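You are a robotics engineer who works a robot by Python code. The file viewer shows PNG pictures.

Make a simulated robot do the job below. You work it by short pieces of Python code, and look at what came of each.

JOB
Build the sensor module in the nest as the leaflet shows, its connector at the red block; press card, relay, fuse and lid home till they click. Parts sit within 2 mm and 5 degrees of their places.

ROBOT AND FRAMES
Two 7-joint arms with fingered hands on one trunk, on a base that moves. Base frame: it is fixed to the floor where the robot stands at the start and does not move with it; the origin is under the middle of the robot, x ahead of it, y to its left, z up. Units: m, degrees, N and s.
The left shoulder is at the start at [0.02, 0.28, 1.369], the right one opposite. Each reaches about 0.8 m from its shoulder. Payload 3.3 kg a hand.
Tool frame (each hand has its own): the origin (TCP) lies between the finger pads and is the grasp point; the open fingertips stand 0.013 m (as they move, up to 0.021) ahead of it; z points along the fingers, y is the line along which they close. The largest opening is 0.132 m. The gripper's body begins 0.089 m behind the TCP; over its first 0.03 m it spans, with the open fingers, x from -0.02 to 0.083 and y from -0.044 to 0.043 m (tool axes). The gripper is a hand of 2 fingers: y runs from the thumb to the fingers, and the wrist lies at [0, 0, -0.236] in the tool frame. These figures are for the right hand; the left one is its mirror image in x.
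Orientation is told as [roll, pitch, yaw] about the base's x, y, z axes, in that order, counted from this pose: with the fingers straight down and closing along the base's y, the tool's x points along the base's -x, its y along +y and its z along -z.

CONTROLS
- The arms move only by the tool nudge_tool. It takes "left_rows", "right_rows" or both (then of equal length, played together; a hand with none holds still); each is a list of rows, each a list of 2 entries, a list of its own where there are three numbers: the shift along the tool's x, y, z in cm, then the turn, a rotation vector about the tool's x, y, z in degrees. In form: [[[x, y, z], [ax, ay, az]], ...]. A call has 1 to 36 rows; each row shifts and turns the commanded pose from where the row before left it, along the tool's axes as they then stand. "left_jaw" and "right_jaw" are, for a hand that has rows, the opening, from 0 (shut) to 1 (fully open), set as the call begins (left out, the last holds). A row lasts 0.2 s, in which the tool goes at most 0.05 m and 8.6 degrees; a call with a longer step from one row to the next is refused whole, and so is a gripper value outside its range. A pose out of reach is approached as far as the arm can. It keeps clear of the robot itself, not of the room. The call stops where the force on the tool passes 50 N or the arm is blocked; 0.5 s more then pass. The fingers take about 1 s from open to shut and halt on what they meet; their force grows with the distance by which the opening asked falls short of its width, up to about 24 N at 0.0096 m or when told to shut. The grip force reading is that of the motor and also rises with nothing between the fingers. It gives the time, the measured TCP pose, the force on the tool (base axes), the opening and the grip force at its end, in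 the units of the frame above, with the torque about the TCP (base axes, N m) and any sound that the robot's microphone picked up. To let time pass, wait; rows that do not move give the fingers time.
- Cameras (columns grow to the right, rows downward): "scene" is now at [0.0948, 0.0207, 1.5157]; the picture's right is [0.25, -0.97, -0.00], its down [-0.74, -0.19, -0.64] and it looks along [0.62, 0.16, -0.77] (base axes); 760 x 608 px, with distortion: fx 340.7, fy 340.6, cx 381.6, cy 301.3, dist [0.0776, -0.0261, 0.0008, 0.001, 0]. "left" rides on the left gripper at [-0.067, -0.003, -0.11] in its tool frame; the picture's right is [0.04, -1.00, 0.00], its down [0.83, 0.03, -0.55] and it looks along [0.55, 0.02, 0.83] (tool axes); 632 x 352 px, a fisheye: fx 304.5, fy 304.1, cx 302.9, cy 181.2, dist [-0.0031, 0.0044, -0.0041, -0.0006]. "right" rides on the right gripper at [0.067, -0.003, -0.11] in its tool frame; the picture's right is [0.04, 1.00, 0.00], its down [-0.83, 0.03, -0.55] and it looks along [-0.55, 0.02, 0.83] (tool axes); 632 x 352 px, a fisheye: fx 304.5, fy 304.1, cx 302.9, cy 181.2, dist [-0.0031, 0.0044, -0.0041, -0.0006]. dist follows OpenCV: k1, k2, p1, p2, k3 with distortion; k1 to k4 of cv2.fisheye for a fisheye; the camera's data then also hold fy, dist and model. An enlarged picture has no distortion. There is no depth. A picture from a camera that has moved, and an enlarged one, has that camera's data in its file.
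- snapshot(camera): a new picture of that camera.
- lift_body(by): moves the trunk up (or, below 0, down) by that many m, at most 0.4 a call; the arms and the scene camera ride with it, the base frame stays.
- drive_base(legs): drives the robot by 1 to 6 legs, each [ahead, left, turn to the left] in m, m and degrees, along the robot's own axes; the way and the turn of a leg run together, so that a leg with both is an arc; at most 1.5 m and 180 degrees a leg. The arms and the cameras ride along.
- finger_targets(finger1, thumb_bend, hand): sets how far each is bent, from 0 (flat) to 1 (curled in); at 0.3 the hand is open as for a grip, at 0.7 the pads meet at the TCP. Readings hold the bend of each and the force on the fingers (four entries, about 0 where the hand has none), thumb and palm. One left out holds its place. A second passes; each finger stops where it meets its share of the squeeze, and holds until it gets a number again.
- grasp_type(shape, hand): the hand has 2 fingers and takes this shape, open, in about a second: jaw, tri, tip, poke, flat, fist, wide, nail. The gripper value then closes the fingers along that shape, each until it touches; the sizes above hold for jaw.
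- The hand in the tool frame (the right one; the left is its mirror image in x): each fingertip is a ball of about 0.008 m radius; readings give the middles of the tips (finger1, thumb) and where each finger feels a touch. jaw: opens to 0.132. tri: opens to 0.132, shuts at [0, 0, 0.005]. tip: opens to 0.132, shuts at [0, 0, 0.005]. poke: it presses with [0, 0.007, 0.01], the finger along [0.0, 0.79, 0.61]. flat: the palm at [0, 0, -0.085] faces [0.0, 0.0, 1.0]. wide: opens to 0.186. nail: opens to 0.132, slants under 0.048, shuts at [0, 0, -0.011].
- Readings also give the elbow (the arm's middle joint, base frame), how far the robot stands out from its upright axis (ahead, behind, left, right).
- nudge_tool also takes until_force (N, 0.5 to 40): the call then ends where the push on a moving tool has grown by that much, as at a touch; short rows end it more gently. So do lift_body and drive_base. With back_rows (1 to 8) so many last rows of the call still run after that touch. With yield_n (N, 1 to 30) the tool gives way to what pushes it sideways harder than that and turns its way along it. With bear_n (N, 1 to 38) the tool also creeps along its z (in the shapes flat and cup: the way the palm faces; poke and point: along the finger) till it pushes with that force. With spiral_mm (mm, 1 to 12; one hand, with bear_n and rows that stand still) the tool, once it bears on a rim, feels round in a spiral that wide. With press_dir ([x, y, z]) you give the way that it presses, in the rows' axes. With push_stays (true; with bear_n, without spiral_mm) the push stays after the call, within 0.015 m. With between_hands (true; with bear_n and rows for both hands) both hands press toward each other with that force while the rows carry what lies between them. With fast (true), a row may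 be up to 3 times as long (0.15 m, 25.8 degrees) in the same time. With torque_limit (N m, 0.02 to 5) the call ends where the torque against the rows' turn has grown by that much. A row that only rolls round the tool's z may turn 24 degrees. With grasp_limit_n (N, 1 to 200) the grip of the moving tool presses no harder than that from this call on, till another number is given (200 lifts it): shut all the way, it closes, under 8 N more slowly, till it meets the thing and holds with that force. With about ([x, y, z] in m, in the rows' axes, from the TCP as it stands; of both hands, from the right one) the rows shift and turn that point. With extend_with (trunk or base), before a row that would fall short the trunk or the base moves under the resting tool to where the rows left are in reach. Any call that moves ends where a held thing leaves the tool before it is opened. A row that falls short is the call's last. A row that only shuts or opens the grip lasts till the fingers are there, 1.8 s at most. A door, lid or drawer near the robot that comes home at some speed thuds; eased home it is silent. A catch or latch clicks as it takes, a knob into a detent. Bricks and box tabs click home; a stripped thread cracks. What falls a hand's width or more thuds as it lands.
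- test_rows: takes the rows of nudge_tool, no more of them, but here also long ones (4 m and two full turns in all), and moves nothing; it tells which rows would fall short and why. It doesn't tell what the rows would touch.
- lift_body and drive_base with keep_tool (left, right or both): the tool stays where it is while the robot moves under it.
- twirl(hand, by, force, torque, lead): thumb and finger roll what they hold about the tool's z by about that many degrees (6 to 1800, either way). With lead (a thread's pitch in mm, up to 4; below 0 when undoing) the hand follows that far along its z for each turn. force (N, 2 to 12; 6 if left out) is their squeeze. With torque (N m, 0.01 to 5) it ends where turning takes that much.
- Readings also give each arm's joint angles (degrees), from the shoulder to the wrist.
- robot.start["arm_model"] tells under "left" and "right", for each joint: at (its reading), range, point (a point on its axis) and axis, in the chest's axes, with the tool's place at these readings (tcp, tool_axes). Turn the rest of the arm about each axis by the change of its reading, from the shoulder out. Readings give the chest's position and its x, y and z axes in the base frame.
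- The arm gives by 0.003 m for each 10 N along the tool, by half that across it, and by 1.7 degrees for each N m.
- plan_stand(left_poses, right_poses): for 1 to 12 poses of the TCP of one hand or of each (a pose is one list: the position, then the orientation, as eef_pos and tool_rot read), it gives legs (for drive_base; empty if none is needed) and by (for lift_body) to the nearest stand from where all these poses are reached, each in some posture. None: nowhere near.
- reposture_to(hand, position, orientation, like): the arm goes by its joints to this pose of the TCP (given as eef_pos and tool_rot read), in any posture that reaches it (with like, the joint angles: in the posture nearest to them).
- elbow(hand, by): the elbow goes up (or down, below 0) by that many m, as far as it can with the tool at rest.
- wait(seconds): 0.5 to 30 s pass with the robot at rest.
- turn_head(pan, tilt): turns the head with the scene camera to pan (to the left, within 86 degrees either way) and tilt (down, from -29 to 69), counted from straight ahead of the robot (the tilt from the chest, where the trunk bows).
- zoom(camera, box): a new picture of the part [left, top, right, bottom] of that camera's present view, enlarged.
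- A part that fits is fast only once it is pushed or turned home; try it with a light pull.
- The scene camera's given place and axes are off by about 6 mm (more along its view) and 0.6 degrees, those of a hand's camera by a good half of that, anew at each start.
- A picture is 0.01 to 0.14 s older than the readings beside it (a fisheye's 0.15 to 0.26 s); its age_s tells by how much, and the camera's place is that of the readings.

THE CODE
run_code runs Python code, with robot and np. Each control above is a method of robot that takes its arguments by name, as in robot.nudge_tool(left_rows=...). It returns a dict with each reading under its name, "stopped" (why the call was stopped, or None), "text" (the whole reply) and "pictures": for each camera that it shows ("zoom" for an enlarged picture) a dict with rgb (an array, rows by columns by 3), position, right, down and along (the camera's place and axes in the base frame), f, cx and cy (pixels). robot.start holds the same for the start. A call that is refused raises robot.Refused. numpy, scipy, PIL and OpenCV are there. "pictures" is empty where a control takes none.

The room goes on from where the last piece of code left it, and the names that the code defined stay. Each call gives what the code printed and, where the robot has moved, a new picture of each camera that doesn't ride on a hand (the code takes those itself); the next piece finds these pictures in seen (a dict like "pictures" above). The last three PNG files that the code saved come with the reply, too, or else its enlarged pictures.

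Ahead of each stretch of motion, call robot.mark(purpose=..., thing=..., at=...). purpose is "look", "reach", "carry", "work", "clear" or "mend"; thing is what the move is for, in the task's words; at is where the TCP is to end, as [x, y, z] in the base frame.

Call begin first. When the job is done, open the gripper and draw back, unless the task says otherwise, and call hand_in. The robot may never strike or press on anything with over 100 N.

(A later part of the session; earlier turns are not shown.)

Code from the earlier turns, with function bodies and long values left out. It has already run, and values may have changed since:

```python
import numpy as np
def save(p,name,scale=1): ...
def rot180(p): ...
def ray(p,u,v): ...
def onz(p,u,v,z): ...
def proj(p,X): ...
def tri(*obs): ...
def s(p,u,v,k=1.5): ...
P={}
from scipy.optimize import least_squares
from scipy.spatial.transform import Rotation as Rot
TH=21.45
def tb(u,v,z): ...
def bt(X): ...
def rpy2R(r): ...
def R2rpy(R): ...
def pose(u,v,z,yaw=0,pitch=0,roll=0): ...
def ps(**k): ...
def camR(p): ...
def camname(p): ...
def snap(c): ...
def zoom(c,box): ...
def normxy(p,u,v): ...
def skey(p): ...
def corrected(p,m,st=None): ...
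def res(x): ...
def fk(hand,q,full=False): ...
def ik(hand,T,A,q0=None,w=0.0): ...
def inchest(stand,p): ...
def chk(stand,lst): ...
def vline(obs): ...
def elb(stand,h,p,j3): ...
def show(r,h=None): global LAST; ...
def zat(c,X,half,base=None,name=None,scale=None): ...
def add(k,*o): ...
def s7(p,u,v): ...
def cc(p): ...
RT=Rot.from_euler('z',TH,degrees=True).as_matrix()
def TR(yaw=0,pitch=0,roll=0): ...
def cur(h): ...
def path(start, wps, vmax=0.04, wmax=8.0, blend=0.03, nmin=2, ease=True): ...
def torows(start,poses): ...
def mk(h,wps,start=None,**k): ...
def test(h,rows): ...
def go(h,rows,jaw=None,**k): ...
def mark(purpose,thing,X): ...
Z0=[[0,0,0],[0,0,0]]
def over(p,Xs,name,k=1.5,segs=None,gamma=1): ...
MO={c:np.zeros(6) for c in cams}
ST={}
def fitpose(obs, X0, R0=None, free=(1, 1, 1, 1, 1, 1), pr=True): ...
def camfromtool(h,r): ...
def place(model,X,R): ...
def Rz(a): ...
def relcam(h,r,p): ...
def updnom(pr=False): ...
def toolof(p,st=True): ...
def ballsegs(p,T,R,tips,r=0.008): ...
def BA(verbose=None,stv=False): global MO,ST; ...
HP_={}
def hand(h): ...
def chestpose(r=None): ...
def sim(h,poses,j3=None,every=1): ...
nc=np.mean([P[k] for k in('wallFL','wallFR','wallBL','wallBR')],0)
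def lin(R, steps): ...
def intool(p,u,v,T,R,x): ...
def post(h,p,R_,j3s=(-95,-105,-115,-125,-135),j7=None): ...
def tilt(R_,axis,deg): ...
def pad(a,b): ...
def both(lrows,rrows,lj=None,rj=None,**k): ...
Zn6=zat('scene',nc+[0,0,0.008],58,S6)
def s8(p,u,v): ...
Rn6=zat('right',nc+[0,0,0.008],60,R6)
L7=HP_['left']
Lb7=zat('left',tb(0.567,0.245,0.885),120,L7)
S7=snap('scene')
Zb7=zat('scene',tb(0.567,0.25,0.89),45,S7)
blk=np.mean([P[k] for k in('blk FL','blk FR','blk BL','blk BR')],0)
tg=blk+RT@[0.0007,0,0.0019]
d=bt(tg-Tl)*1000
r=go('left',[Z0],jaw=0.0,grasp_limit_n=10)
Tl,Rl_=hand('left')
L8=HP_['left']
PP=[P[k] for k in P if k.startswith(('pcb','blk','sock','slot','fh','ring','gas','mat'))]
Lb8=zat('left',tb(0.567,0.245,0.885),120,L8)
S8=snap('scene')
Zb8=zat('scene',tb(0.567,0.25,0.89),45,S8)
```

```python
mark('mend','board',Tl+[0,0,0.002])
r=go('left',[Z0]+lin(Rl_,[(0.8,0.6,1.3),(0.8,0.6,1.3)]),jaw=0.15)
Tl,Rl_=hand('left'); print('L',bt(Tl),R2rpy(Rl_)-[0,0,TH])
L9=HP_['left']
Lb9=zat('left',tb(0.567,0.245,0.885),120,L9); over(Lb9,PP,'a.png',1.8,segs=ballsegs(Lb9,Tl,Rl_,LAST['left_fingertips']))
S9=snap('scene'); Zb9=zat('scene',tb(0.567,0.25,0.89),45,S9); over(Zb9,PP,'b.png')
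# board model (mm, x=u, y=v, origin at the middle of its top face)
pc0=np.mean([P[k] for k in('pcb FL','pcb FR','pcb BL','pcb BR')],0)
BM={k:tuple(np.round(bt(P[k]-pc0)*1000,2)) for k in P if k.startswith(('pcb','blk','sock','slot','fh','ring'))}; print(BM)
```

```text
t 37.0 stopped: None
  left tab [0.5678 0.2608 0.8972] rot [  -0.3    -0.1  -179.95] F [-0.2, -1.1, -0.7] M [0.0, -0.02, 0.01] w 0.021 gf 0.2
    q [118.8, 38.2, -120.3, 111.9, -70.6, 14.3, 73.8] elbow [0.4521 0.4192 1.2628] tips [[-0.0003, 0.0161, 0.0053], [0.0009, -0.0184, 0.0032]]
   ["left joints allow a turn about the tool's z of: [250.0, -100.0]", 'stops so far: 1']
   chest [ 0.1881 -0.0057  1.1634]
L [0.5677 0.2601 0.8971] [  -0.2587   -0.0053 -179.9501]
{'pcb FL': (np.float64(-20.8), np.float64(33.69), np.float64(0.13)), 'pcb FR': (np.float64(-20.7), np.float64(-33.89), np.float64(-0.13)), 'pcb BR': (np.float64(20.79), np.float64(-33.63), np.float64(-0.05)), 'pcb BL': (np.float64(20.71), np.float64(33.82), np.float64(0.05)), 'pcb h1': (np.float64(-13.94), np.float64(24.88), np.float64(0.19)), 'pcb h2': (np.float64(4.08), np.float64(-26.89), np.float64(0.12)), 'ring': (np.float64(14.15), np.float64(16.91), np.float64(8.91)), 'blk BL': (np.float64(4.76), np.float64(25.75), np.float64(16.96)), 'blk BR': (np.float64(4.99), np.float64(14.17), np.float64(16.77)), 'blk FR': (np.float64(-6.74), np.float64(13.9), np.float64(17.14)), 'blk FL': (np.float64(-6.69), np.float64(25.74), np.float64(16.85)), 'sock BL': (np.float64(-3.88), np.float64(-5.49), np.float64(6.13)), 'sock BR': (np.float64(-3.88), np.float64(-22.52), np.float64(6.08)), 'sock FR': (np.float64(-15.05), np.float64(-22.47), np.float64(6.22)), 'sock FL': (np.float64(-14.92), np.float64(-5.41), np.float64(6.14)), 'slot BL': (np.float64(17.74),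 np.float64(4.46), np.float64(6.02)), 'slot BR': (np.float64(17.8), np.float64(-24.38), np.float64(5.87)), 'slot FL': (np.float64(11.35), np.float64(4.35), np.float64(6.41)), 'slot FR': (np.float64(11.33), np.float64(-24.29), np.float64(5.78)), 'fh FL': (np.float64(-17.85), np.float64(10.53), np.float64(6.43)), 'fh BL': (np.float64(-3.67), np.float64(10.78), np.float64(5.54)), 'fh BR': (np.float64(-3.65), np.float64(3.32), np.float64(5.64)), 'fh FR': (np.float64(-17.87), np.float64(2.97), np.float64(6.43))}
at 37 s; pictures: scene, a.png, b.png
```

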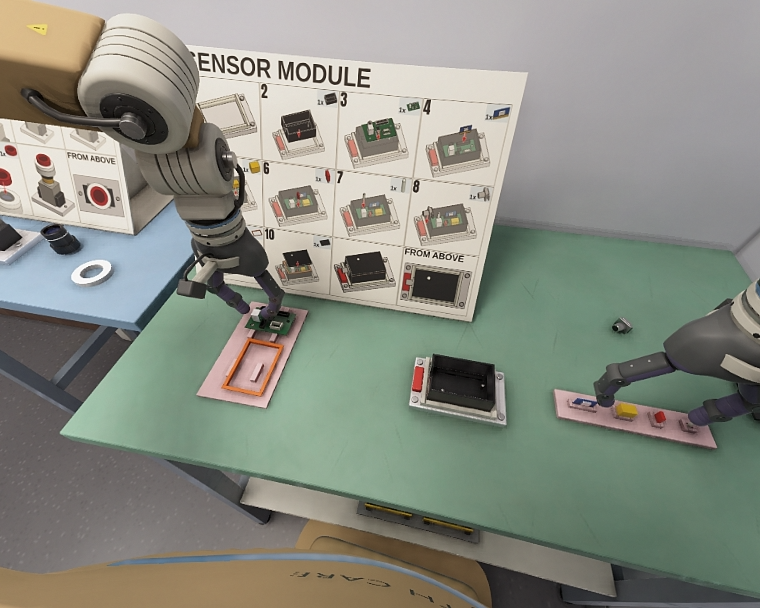

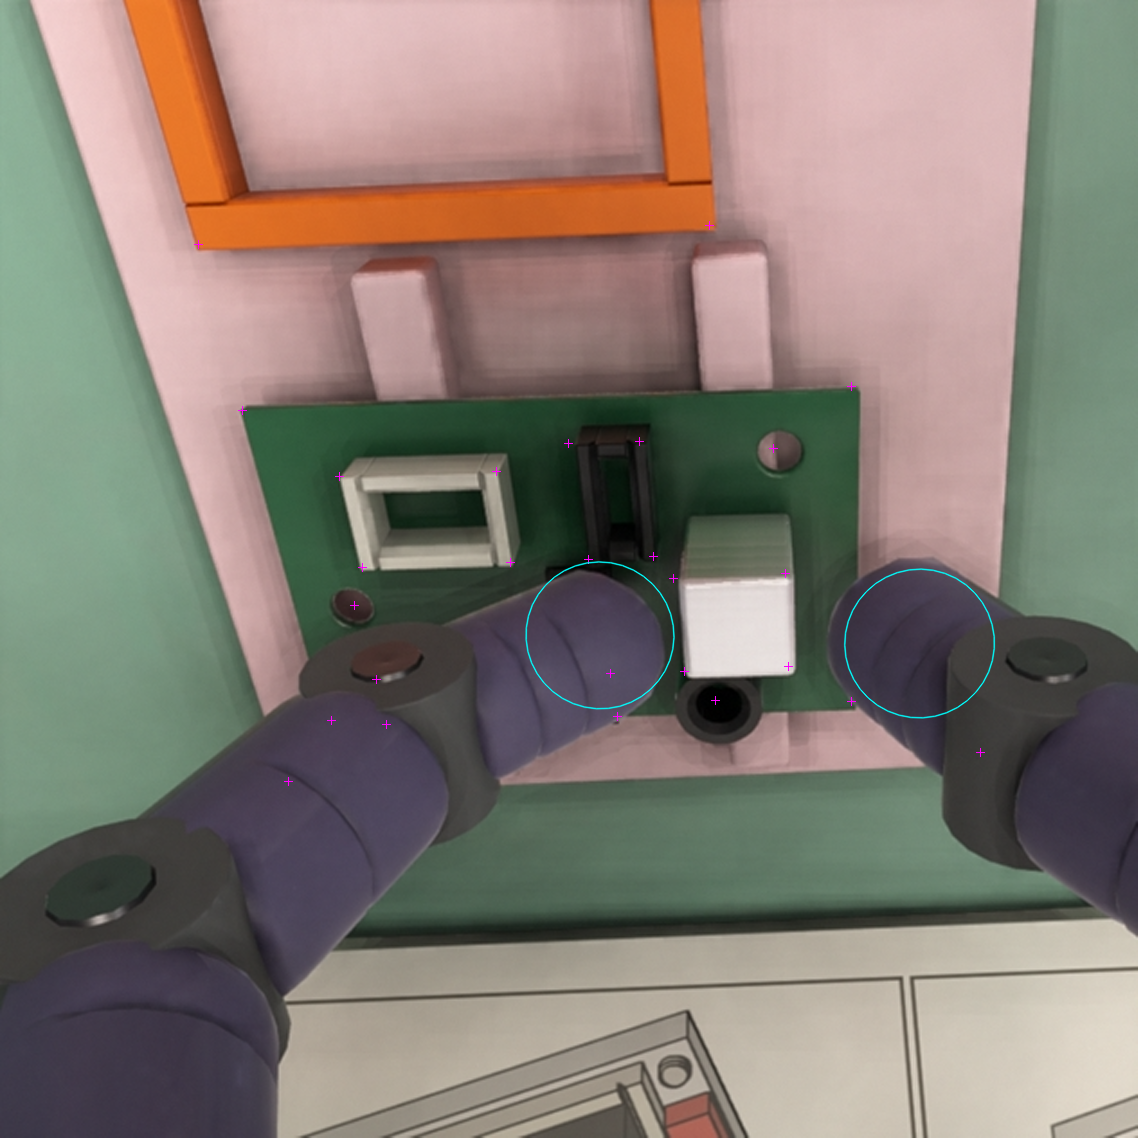

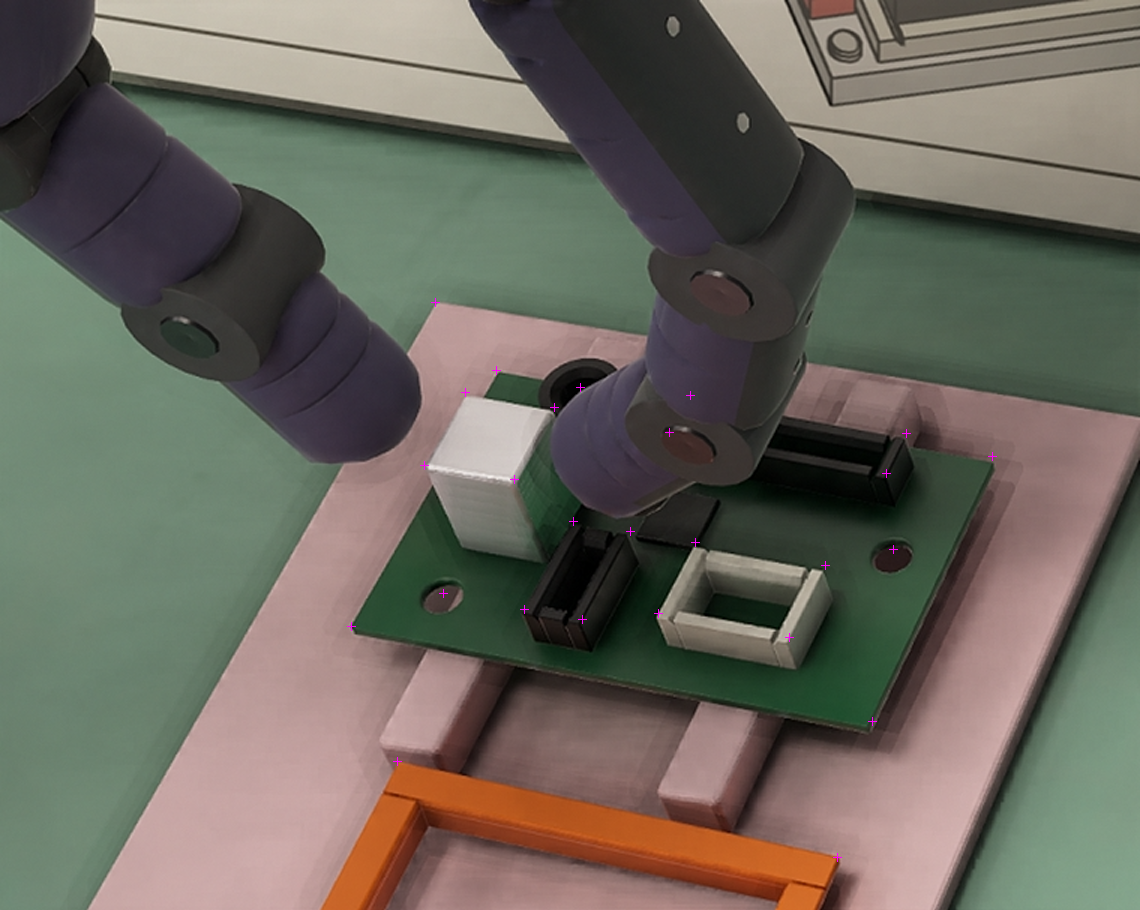

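```python
def fing(h): print('   fingers',LAST.get(h+'_finger forces'),'touch',LAST.get(h+'_touch'),'meanF',LAST.get(h+'_mean force'))
r=go('left',lin(Rl_,[(0,-0.4,-0.7)])+[Z0,Z0,Z0],jaw=0.0,grasp_limit_n=10); fing('left')
Tl,Rl_=hand('left'); print('L',bt(Tl),R2rpy(Rl_)-[0,0,TH])
L10=HP_['left']
Lb10=zat('left',tb(0.567,0.245,0.885),120,L10); over(Lb10,PP,'a.png',1.8)
S10=snap('scene'); Zb10=zat('scene',tb(0.567,0.25,0.89),45,S10); over(Zb10,PP,'b.png')
```

```text
t 38.8 stopped: None
  left tab [0.5675 0.2613 0.8937] rot [  -0.3    -0.1  -179.95] F [0.1, -0.3, 0.0] M [-0.01, 0.01, 0.01] w 0.0114 gf 9.7
    q [118.5, 38.2, -120.3, 111.8, -70.4, 14.1, 73.7] elbow [0.4522 0.4197 1.2583] tips [[0.0006, 0.0101, 0.0041], [0.0003, -0.0115, 0.0035]]
   ["left joints allow a turn about the tool's z of: [250.0, -100.0]", 'stops so far: 1']
   chest [ 0.1881 -0.0057  1.1634]
   fingers [8.3, 0.0, 0.0, 0.0, 8.3, 0.1] touch [[-0.0004, 0.0061, 0.0032], [0.0002, -0.0059, 0.0044]] meanF [-0.07, 0.36, -0.13]
L [0.5669 0.2589 0.8937] [  -0.2702   -0.016  -179.8628]
at 39 s; pictures: scene, a.png, b.png
```

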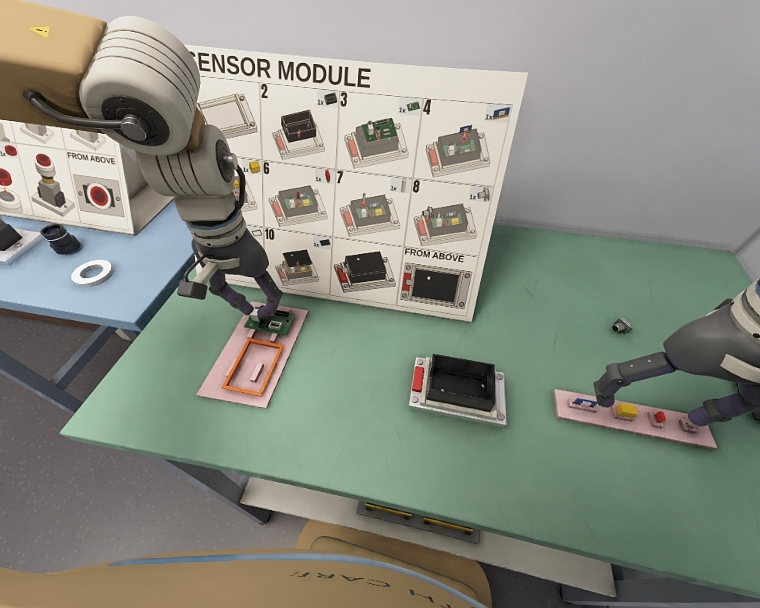

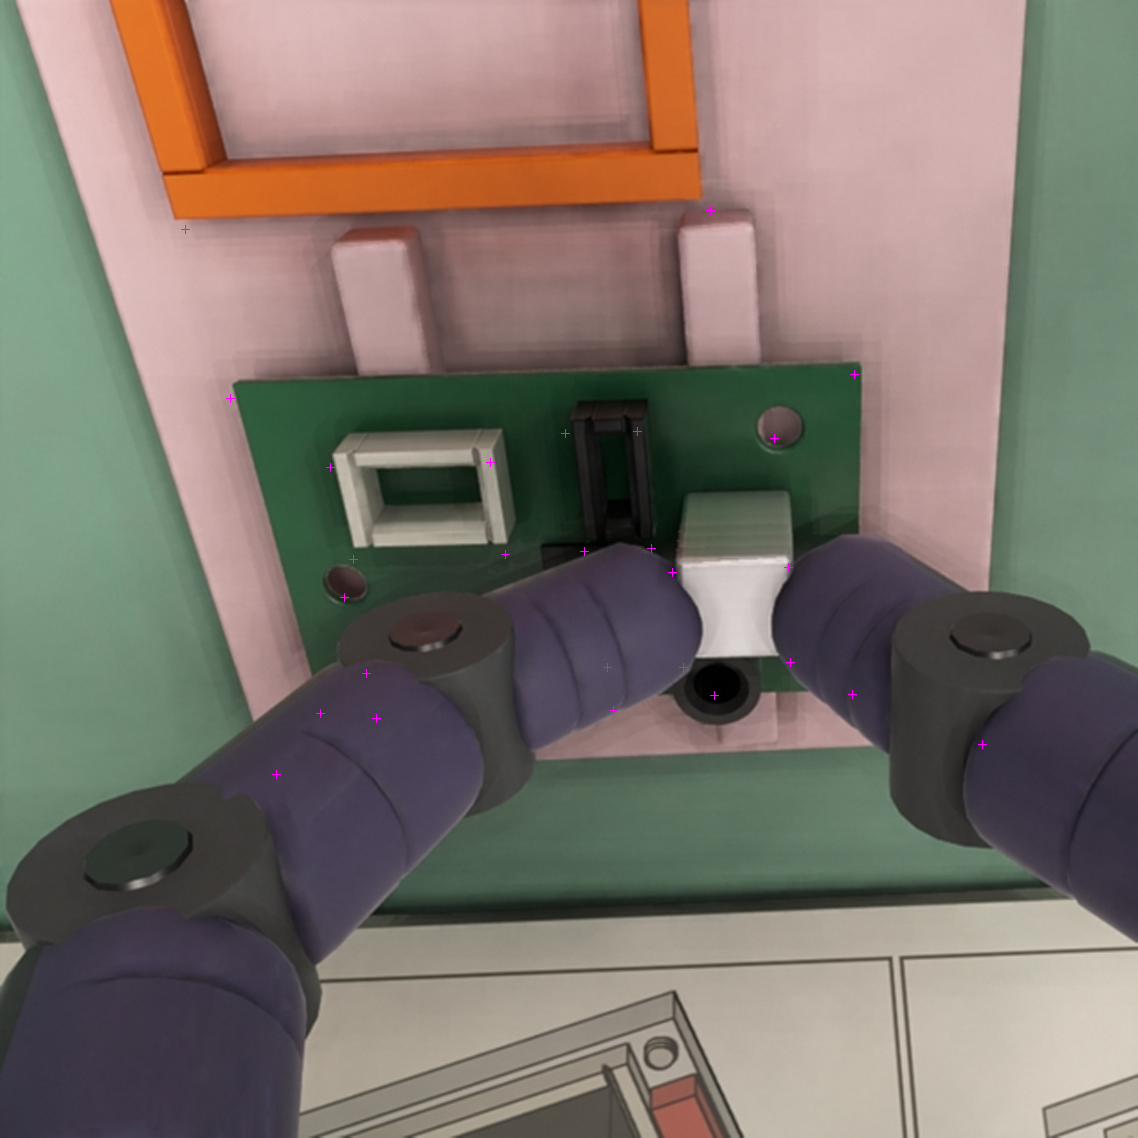

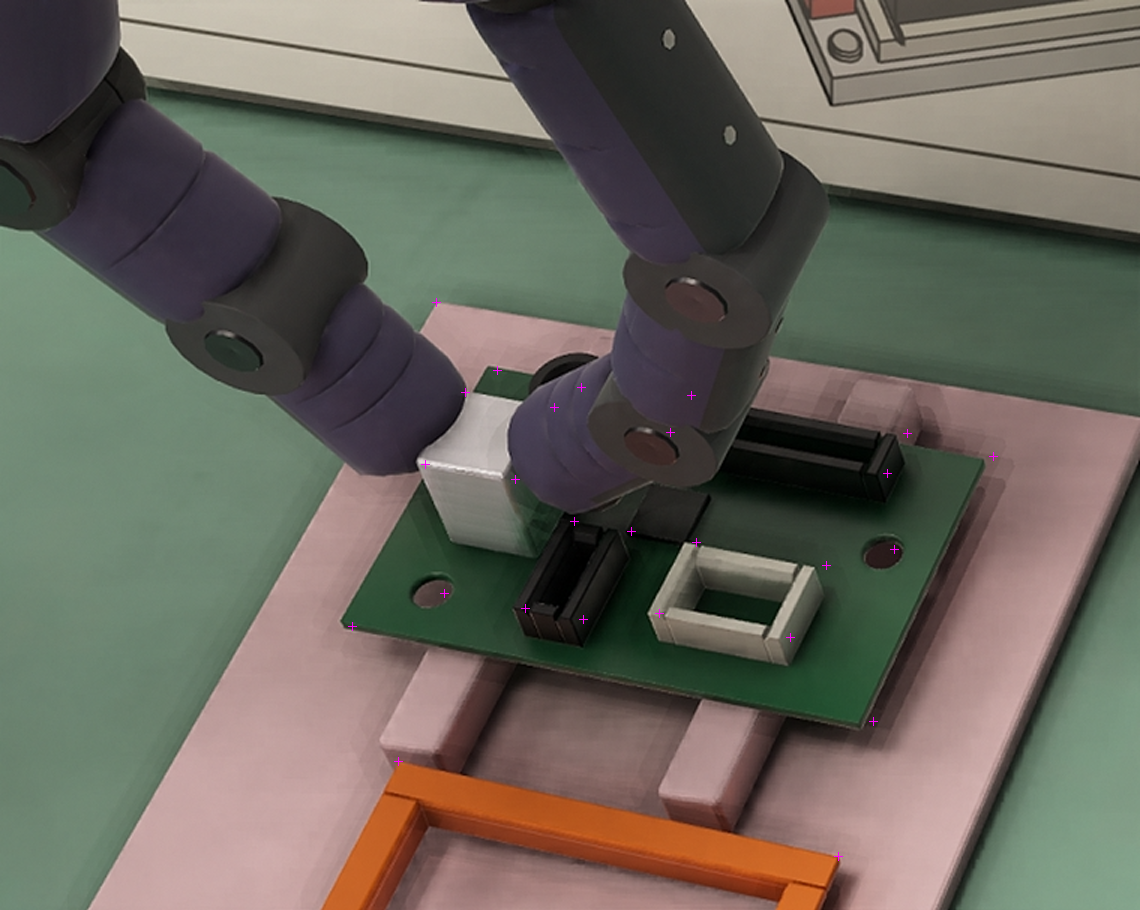

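```python
def inhand(X,Rx,T,R): return R.T@(X-T),R.T@Rx
def toolfor(Xt,Rt,g): 
    R=Rt@g[1].T; return Xt-R@g[0],R
ob=[(BM['pcb FR'],*s8(Lb10,232,384)),(BM['pcb FL'],*s8(Lb10,861,364)),(BM['pcb h1'],*s8(Lb10,780,427)),(BM['pcb h2'],*s8(Lb10,346,584)),(BM['sock FR'],*s8(Lb10,332,452)),(BM['sock BR'],*s8(Lb10,355,546)),(BM['sock FL'],*s8(Lb10,494,448)),(BM['sock BL'],*s8(Lb10,506,542)),(BM['blk FL'],*s8(Lb10,793,557)),(BM['blk FR'],*s8(Lb10,676,560)),(BM['ring'],*s8(Lb10,717,689))]
X,Rx=fitpose(ob,pc0); g=inhand(X,Rx,Tl,Rl_); print('in hand',g[0]*1000,Rot.from_matrix(g[1]@np.diag([1,-1,-1.])).as_rotvec(degrees=True))
fitpose([(BM['pcb FL'],*s(Zb10,342,623)),(BM['pcb FR'],*s(Zb10,861,725)),(BM['pcb BR'],*s(Zb10,985,459)),(BM['pcb BL'],*s(Zb10,488,367)),(BM['pcb h1'],*s(Zb10,433,591)),(BM['pcb h2'],*s(Zb10,883,551)),(BM['blk FL'],*s(Zb10,418,462)),(BM['sock BR'],*s(Zb10,815,566))],pc0)
Rbf=Rz(0.5); Xbf=P['n pin1']-Rbf@np.array(BM['pcb h1'])/1000; Xbf[2]=0.882; print(bt(Xbf))
Tt,Rt=toolfor(Xbf+[0,0,0.033],Rbf,g); print(bt(Tt),R2rpy(Rt)-[0,0,TH])
wps=[(Tl+[0,0,0.058],Rl_),(Tt+[0,0,0.018],Rt),(Tt,Rt)]
rows=mk('left',wps,start=(Tl,Rl_),vmax=0.03,blend=[0.03,0.016]); test('left',rows)
```

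```text
pose tab [565.4 239.4 876.2] rpy [ 0.54 -0.5  -0.3 ] res [0.14 0.06 0.08 0.14 0.02 0.1  0.07 0.16 0.08 0.08 0.17]
in hand [-1.599  19.6468 17.4128] [0.2726 0.5146 0.4336]
pose tab [567.1 240.3 875. ] rpy [ 0.62 -0.07 -0.38] res [0.07 0.18 0.13 0.08 0.04 0.12 0.22 0.23]
[ 0.5128 -0.0606  0.882 ]
[ 0.5143 -0.0409  0.9323] [   0.2707   -0.5156 -179.0676]
test 18 rows: every row is in reach
left fingertips at the last pose, as now bent (base frame): [[0.497, 0.142, 0.93], [0.488, 0.163, 0.93]]
at 39 s; pictures: scene
```

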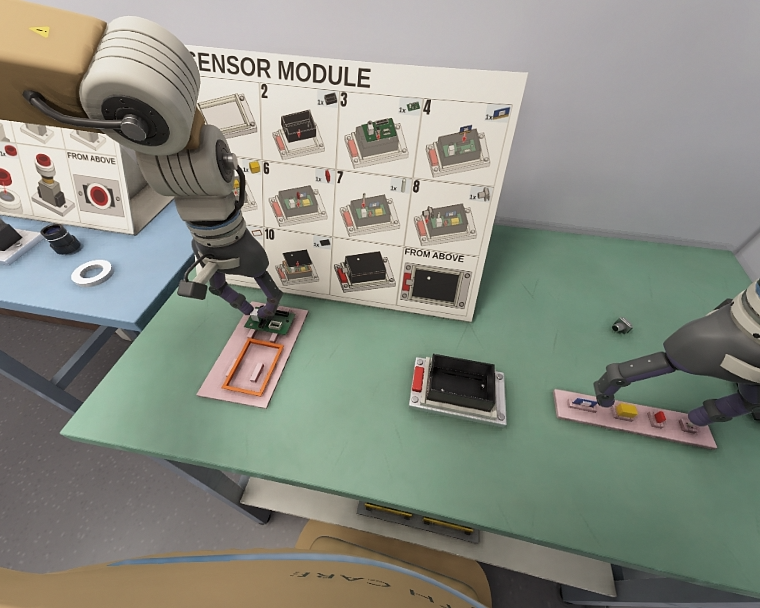

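```python
mark('carry','board',Tt-[0,0,0.033])
r=go('left',rows); fing('left')
Tl,Rl_=hand('left'); print('L',bt(Tl),R2rpy(Rl_)-[0,0,TH])
L11=HP_['left']; NP=[P[k] for k in P if k.startswith(('n ','screw','wall'))]
Ln11=zat('left',tb(0.513,-0.057,0.90),135,L11); over(Ln11,NP,'a.png',1.8,gamma=0.8)
S11=snap('scene'); Zn11=zat('scene',nc+[0,0,0.02],58,S11); over(Zn11,NP,'b.png',gamma=0.8)
R11=snap('right'); Rn11=zat('right',nc+[0,0,0.025],55,R11); over(Rn11,NP,'c.png',1.8,gamma=0.8)
```

```text
t 43.6 stopped: None
  left tab [ 0.5126 -0.0381  0.9341] rot [   0.2    -0.4  -179.35] F [-0.2, -0.2, 0.5] M [0.02, 0.01, -0.01] w 0.0113 gf 9.5
    q [120.1, -13.5, -107.3, 85.6, -67.4, 29.2, 104.5] elbow [0.4612 0.1641 1.2882] tips [[0.0006, 0.0101, 0.0041], [0.0003, -0.0115, 0.0035]]
   ["left joints allow a turn about the tool's z of: [20.0, -70.0]", 'stops so far: 1']
   chest [ 0.1895 -0.0073  1.1635]
   fingers [8.3, 0.0, 0.1, 0.0, 8.3, 0.0] touch [[0.0004, 0.0058, 0.0039], [0.0, -0.0055, 0.004]] meanF None
L [ 0.5143 -0.0404  0.9355] [   0.1916   -0.4734 -179.4831]
at 44 s; pictures: scene, a.png, b.png, c.png
```

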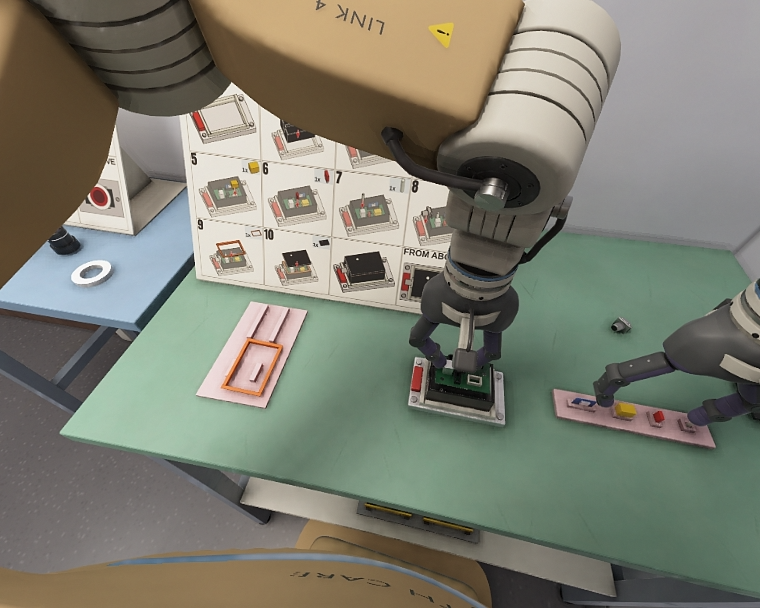

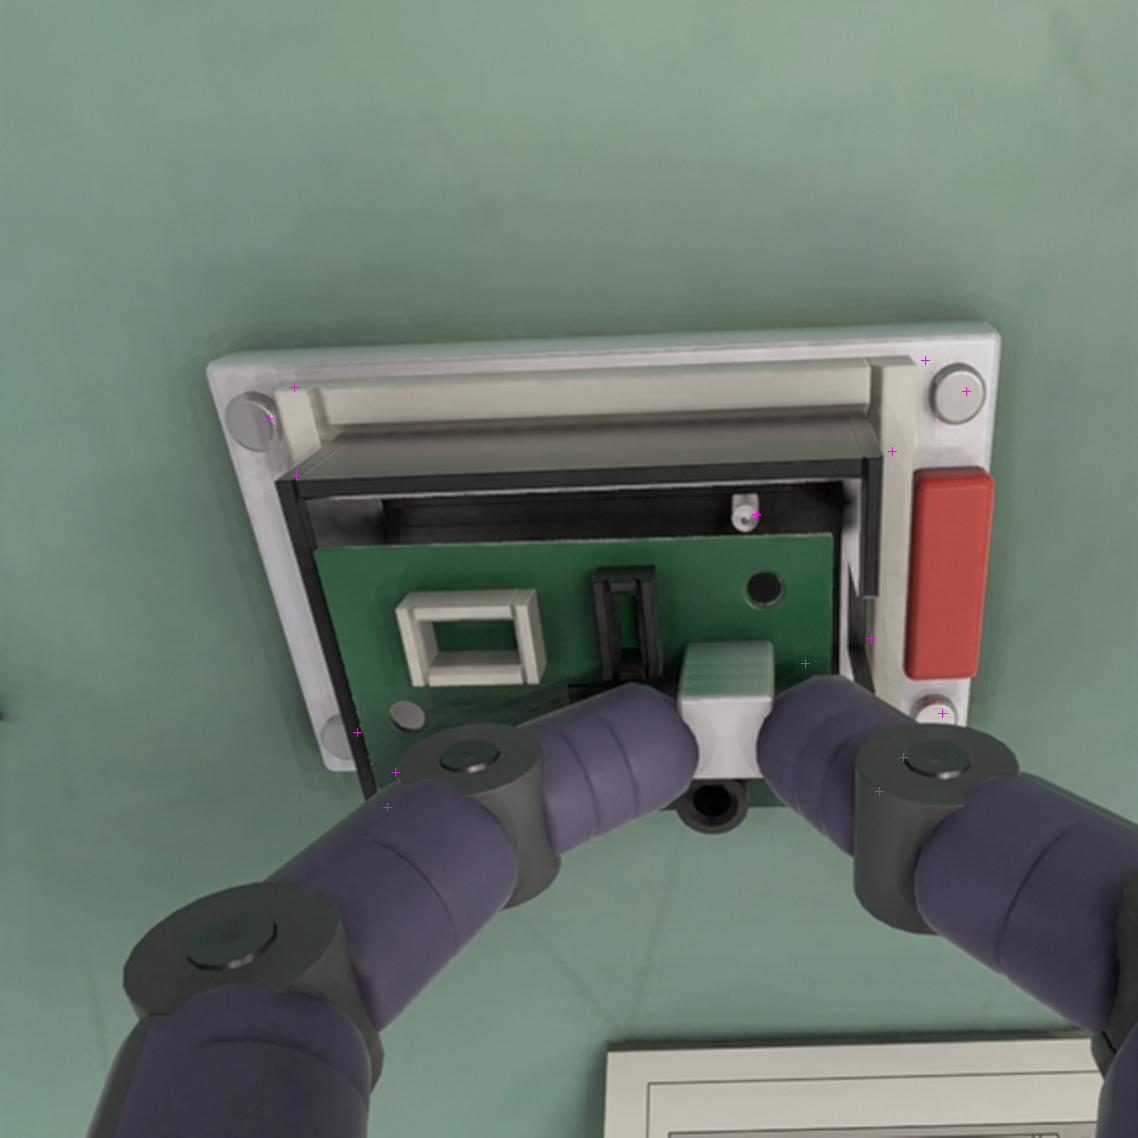

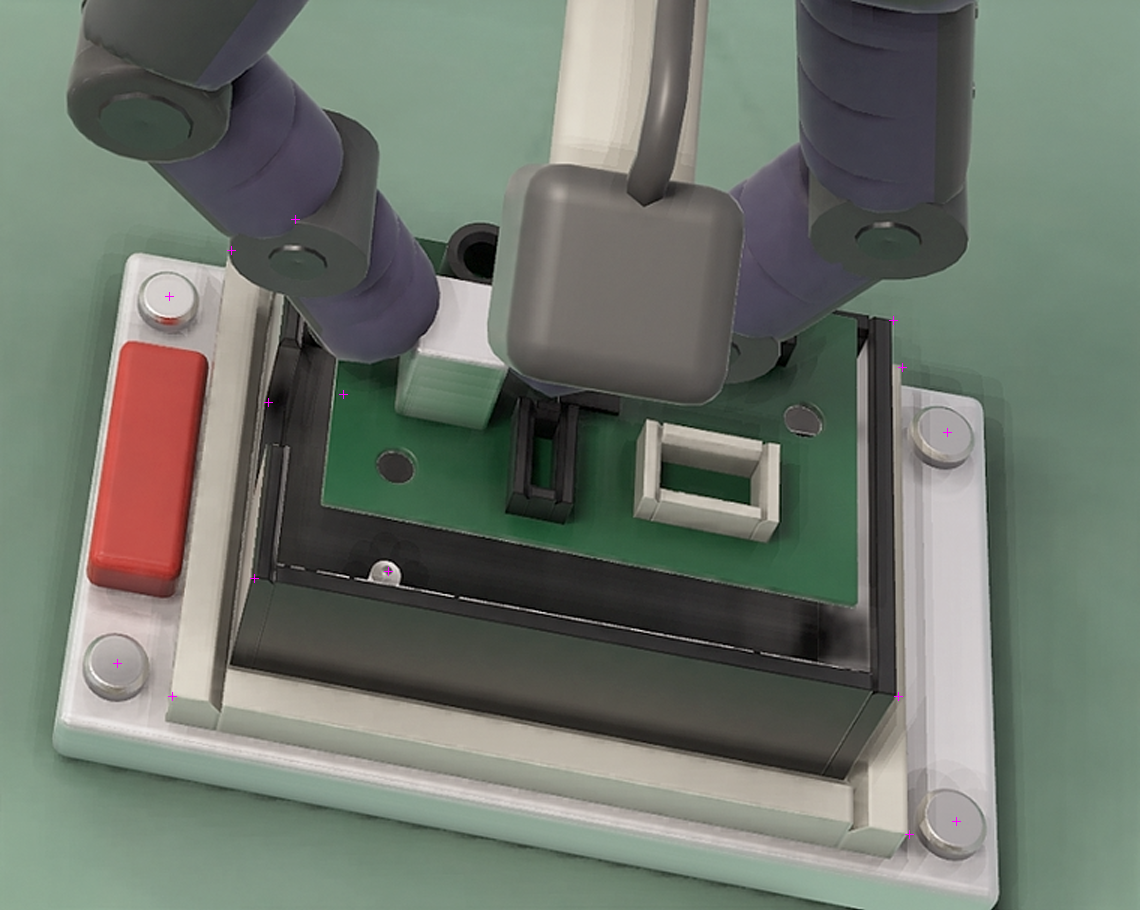

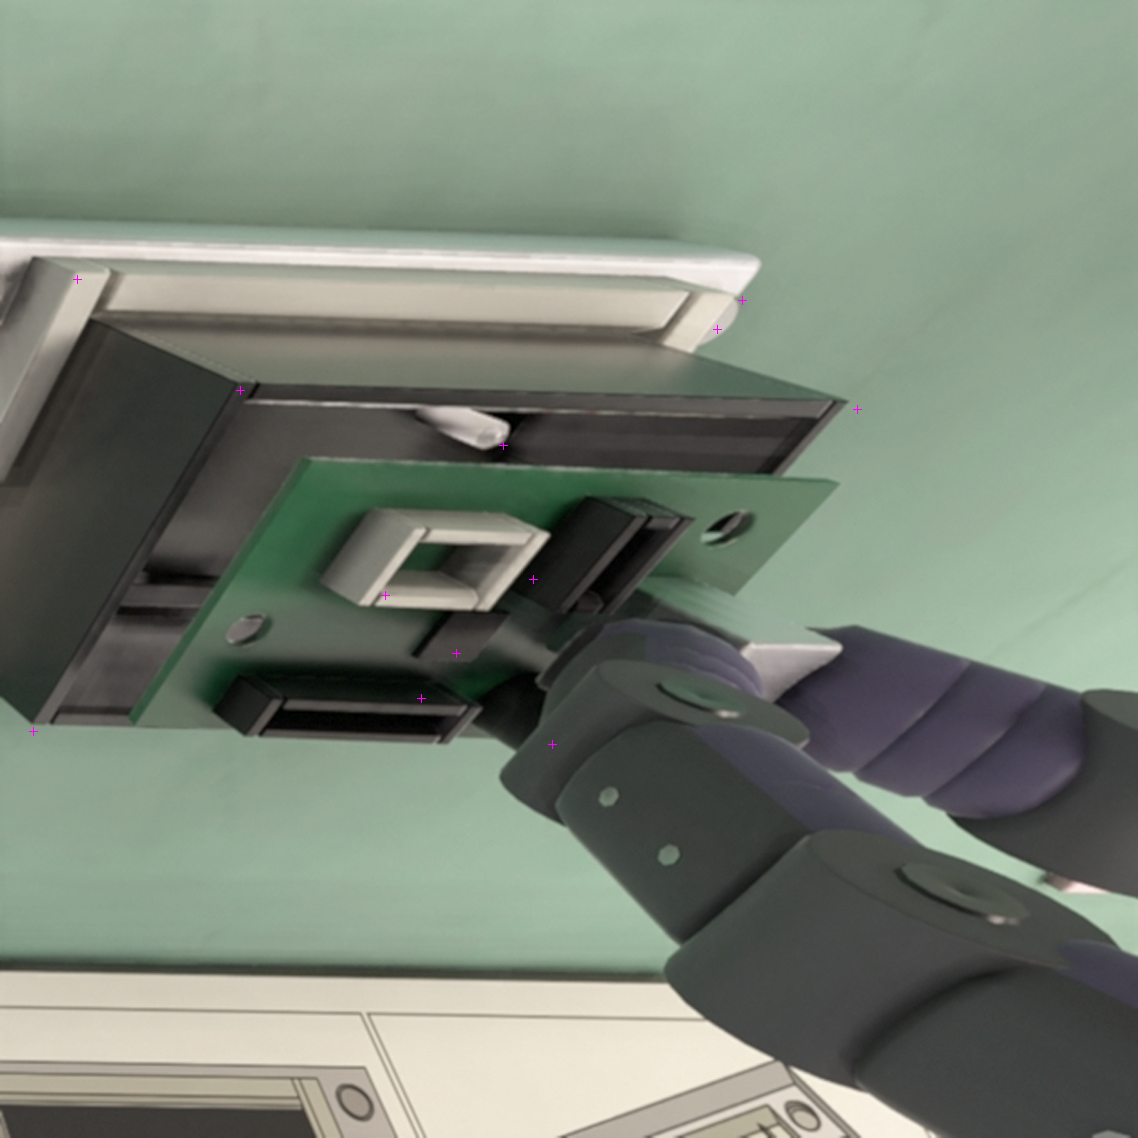

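```python
def reg(obs,pr=True):
    # obs: (name or point,p,u,v) of one station: fits that station's pose error on fixed points
    p=obs[0][1]; key=skey(p); base=corrected(p,MO[p['cam']]); Rb_=camR(base); o0=base['position']
    X=np.array([P[k] if isinstance(k,str) else k for k,_,_,_ in obs]); N=np.array([normxy(q,u,v) for _,q,u,v in obs])
    def f(x,raw=False):
        d=(X-o0-x[:3])@(Rot.from_rotvec(x[3:]).as_matrix()@Rb_); L=np.linalg.norm(d,axis=1)[:,None]; e=(d/L-N)*L
        if raw: return np.linalg.norm(e,axis=1)*1000
        return np.concatenate([e.ravel()/0.00018,x[:3]/0.001,x[3:]/0.0015])
    so=least_squares(f,np.zeros(6),x_scale=0.001); ST[key]=so.x
    if pr: print('reg',p['cam'],np.round(bt(so.x[:3])*1000,2),np.round(so.x[3:]*1000,1),'res',np.round(f(so.x,True),2))
add('n FR',s8(Ln11,276,481),s(Zn11,896,695),s8(Rn11,239,382)); add('n FL',s8(Ln11,884,455),s(Zn11,252,577),s8(Rn11,848,401)); add('n BR',s(Zn11,891,320),s8(Rn11,31,722))
add('n pin1',s8(Ln11,746,520),s(Zn11,386,570),s8(Rn11,497,438)); add('screwFL',s8(Ln11,959,394),s(Zn11,115,663)); add('screwFR',s8(Ln11,251,424),s(Zn11,954,820)); add('screwBL',s(Zn11,167,296)); add('screwBR',s(Zn11,946,432))
add('wallFL',s8(Ln11,917,363),s(Zn11,170,696),s8(Rn11,733,293)); add('wallFR',s8(Ln11,274,392),s(Zn11,907,833),s8(Rn11,76,271))
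add('n notchF',s8(Ln11,878,597),s(Zn11,266,444),s(Zn6,280,403),s8(Rn6,822,621))
BA(['n ','screw'])
oL=[(BM['pcb FR'],*s8(Ln11,314,550)),(BM['pcb FL'],*s8(Ln11,833,535)),(BM['pcb h1'],*s8(Ln11,765,589)),(BM['pcb h2'],*s8(Ln11,407,717)),(BM['sock FR'],*s8(Ln11,396,609)),(BM['sock BR'],*s8(Ln11,413,686)),(BM['sock FL'],*s8(Ln11,530,605)),(BM['ring'],*s8(Ln11,712,806))]
oS=[(BM['pcb FL'],*s(Zn11,323,503)),(BM['pcb FR'],*s(Zn11,856,604)),(BM['pcb BR'],*s(Zn11,855,319)),(BM['pcb h1'],*s(Zn11,396,466)),(BM['pcb h2'],*s(Zn11,803,419)),(BM['sock BR'],*s(Zn11,780,445))]
oR=[(BM['pcb FR'],*s8(Rn11,313,459)),(BM['pcb FL'],*s8(Rn11,840,483)),(BM['pcb BR'],*s8(Rn11,142,725)),(BM['pcb h1'],*s8(Rn11,730,529)),(BM['pcb h2'],*s8(Rn11,249,630)),(BM['sock FL'],*s8(Rn11,550,534))]
for o in (oL,oS,oR,oL+oS+oR): X,Rx=fitpose(o,Xbf+[0,0,0.035])
for k in('pcb h1','pcb h2'): print(k,np.round(bt(X+Rx@np.array(BM[k])/1000)*1000,2))
P['n pin2']=onz(*s(cc(Zn6),793,481),P['n pin1'][2]); print('pins',bt(P['n pin1'])*1000,bt(P['n pin2'])*1000)
Tl,Rl_=toolof(L11); print(bt(Tl)); g=inhand(X,Rx,Tl,Rl_); print(g[0]*1000)
```

```text
cost 161.6 n 467
scene [ 3.5 -1.1 -0.4 -1.   5.3 -9.3] +- [0.7 0.7 0.5 1.3 1.1 0.9]
right [ 4.   2.3  2.1 -0.1 -0.4  2.9] +- [0.3 0.3 0.4 1.2 1.2 0.9]
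left [1.3 0.4 0.7 2.1 4.1 0.2] +- [0.3 0.3 0.4 1.6 1.6 1.2]
  st right [ 0.219 -0.274  1.208] [-0.  -0.5  0.1 -1.3 -0.4 -0.2]
  st right [ 0.434 -0.258  1.055] [-0.5  0.  -0.6  0.1  0.9 -0.2]
  st left [0.498 0.262 1.028] [ 0.5  0.4 -0.5  0.5 -0.2  0.4]
  st left [0.5   0.261 1.007] [-0.1 -0.3  0.8 -0.2 -0.2 -0.4]
  st left [ 0.448 -0.038  1.046] [-0.6  0.7 -1.   0.9  0.9  0.1]
  st right [ 0.517 -0.182  0.959] [-0.  -0.5  0.6  0.1  0.   0.2]
tips res [[0.59, -0.22], [-0.05, -0.32], [-0.22, -0.11], [0.53, -0.11], [-0.5, 0.09], [-0.36, 0.18]]
screwFL    [483.3  -2.4 876.3] [0.2 0.2 0.5] [0.1 0.3 0.1 0.2 0.2 0.2 0.1 0.1 0.1]
screwBL    [541.2  -1.8 876.4] [0.3 0.3 0.5] [0.3 0.2 0.1 0.1 0.2 0.1 0.1 0.1]
screwFR    [ 484.2 -114.3  876.5] [0.3 0.2 0.4] [0.1 1.3 0.1 0.1 0.1 0.1 0.1 0.5 0.1]
screwBR    [ 542.1 -113.8  876.5] [0.3 0.3 0.5] [0.1 0.1 0.1 0.1 0.1 0.1]
n FR       [485.6 -99.3 906. ] [0.3 0.3 0.4] [0.  0.1 0.3 0.1 0.1]
n FL       [484.9 -17.6 905.7] [0.3 0.3 0.5] [0.1 0.1 0.3 0.1 0.3]
n BL       [539.7 -17.  905.7] [0.4 0.4 0.5] [0.1 0.3]
n BR       [540.3 -98.8 905.8] [0.3 0.3 0.5] [0.2 0.1 0.1 0.3]
n pin1     [498.7 -36.3 887.6] [0.3 0.3 0.5] [0.1 0.4 0.1 0.1 0.1]
n railBL   [527.9 -28.1 881.1] [0.4 0.4 0.7] [0.2 0.6]
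n notchB   [519.8 -17.4 889.1] [0.4 0.4 0.7] [0.  0.1]
n notchF   [504.6 -17.2 905.3] [0.3 0.3 0.6] [0.4 0.1 0.1 0.3]
pose tab [512.6 -58.6 916.7] rpy [ 0.86 -0.42  0.13] res [0.07 0.19 0.08 0.15 0.19 0.06 0.24 0.25]
pose tab [513.6 -58.5 914.2] rpy [ 0.63 -0.11  0.21] res [0.13 0.07 0.04 0.12 0.   0.1 ]
pose tab [513.5 -57.5 914.1] rpy [ 1.09 -0.65  0.03] res [0.22 0.05 0.29 0.08 0.45 0.16]
pose tab [513.2 -58.7 915.1] rpy [ 0.77 -0.23  0.09] res [0.6  0.28 0.07 0.42 0.54 0.59 0.13 0.71 0.3  0.44 0.42 0.32 0.39 0.33 0.4  0.19 0.58 0.11 0.5  0.31]
pcb h1 [499.2  -33.85 915.52]
pcb h2 [517.31 -85.59 914.83]
pins [498.6648 -36.2601 887.5972] [516.8159 -88.0879 887.5972]
[ 0.514  -0.0393  0.9344]
[-0.7863 19.3072 19.4104]
at 44 s; pictures: none, as the robot has not moved
```

```python
Rbf=Rz(0.35); Xbf=(P['n pin1']+P['n pin2'])/2-Rbf@(np.array(BM['pcb h1'])+BM['pcb h2'])/2000; Xbf[2]=0.8825; print(bt(Xbf))
Tt,Rt=toolfor(Xbf+[0,0,0.0108],Rz(0.35)@Rot.from_euler('xy',[0.2,-0.1],degrees=True).as_matrix(),g); print(bt(Tt),R2rpy(Rt)-[0,0,TH])
mid=Tt.copy(); mid[2]=Tl[2]-0.009
r=go('left',mk('left',[(mid,Rt),(Tt,Rt)],start=(Tl,Rl_),vmax=0.006,blend=0.004),until_force=4); fing('left')
Tl,Rl_=hand('left'); print('L',bt(Tl),R2rpy(Rl_)-[0,0,TH])
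L12=HP_['left']; NP=[P[k] for k in P if k.startswith(('n ','screw','wall'))]
def bpts(X,Rx): return [X+Rx@np.array(BM[k])/1000 for k in BM]
Xp,Rp=Tl+Rl_@g[0],Rl_@g[1]
Ln12=zat('left',tb(0.513,-0.057,0.895),135,L12); over(Ln12,NP+bpts(Xp,Rp),'a.png',1.8,gamma=0.8)
S12=snap('scene'); Zn12=zat('scene',nc+[0,0,0.01],58,S12); over(Zn12,NP+bpts(Xp,Rp),'b.png',gamma=0.8)
```

```text
[ 0.5127 -0.0611  0.8825]
[ 0.5134 -0.0416  0.9125] [   0.6943   -0.6322 -179.2251]
t 45.1 stopped: None
  left tab [ 0.5142 -0.0417  0.9121] rot [   0.9    -0.5  -178.85] F [0.2, -0.5, 0.2] M [0.0, 0.0, 0.0] w 0.0113 gf 10.1
    q [116.6, -13.6, -108.5, 85.9, -65.9, 25.5, 105.5] elbow [0.4673 0.1657 1.2679] tips [[0.0006, 0.0101, 0.0041], [0.0003, -0.0115, 0.0035]]
   ["left joints allow a turn about the tool's z of: [20.0, -70.0]", 'stops so far: 1']
   chest [ 0.1896 -0.0073  1.1635]
   fingers [8.3, 0.0, 0.0, 0.1, 8.3, 0.0] touch [[-0.0004, 0.0064, 0.0041], [0.0001, -0.006, 0.0041]] meanF None
L [ 0.5144 -0.0418  0.9105] [   0.942    -0.4865 -178.8526]
at 45 s; pictures: scene, a.png, b.png
```

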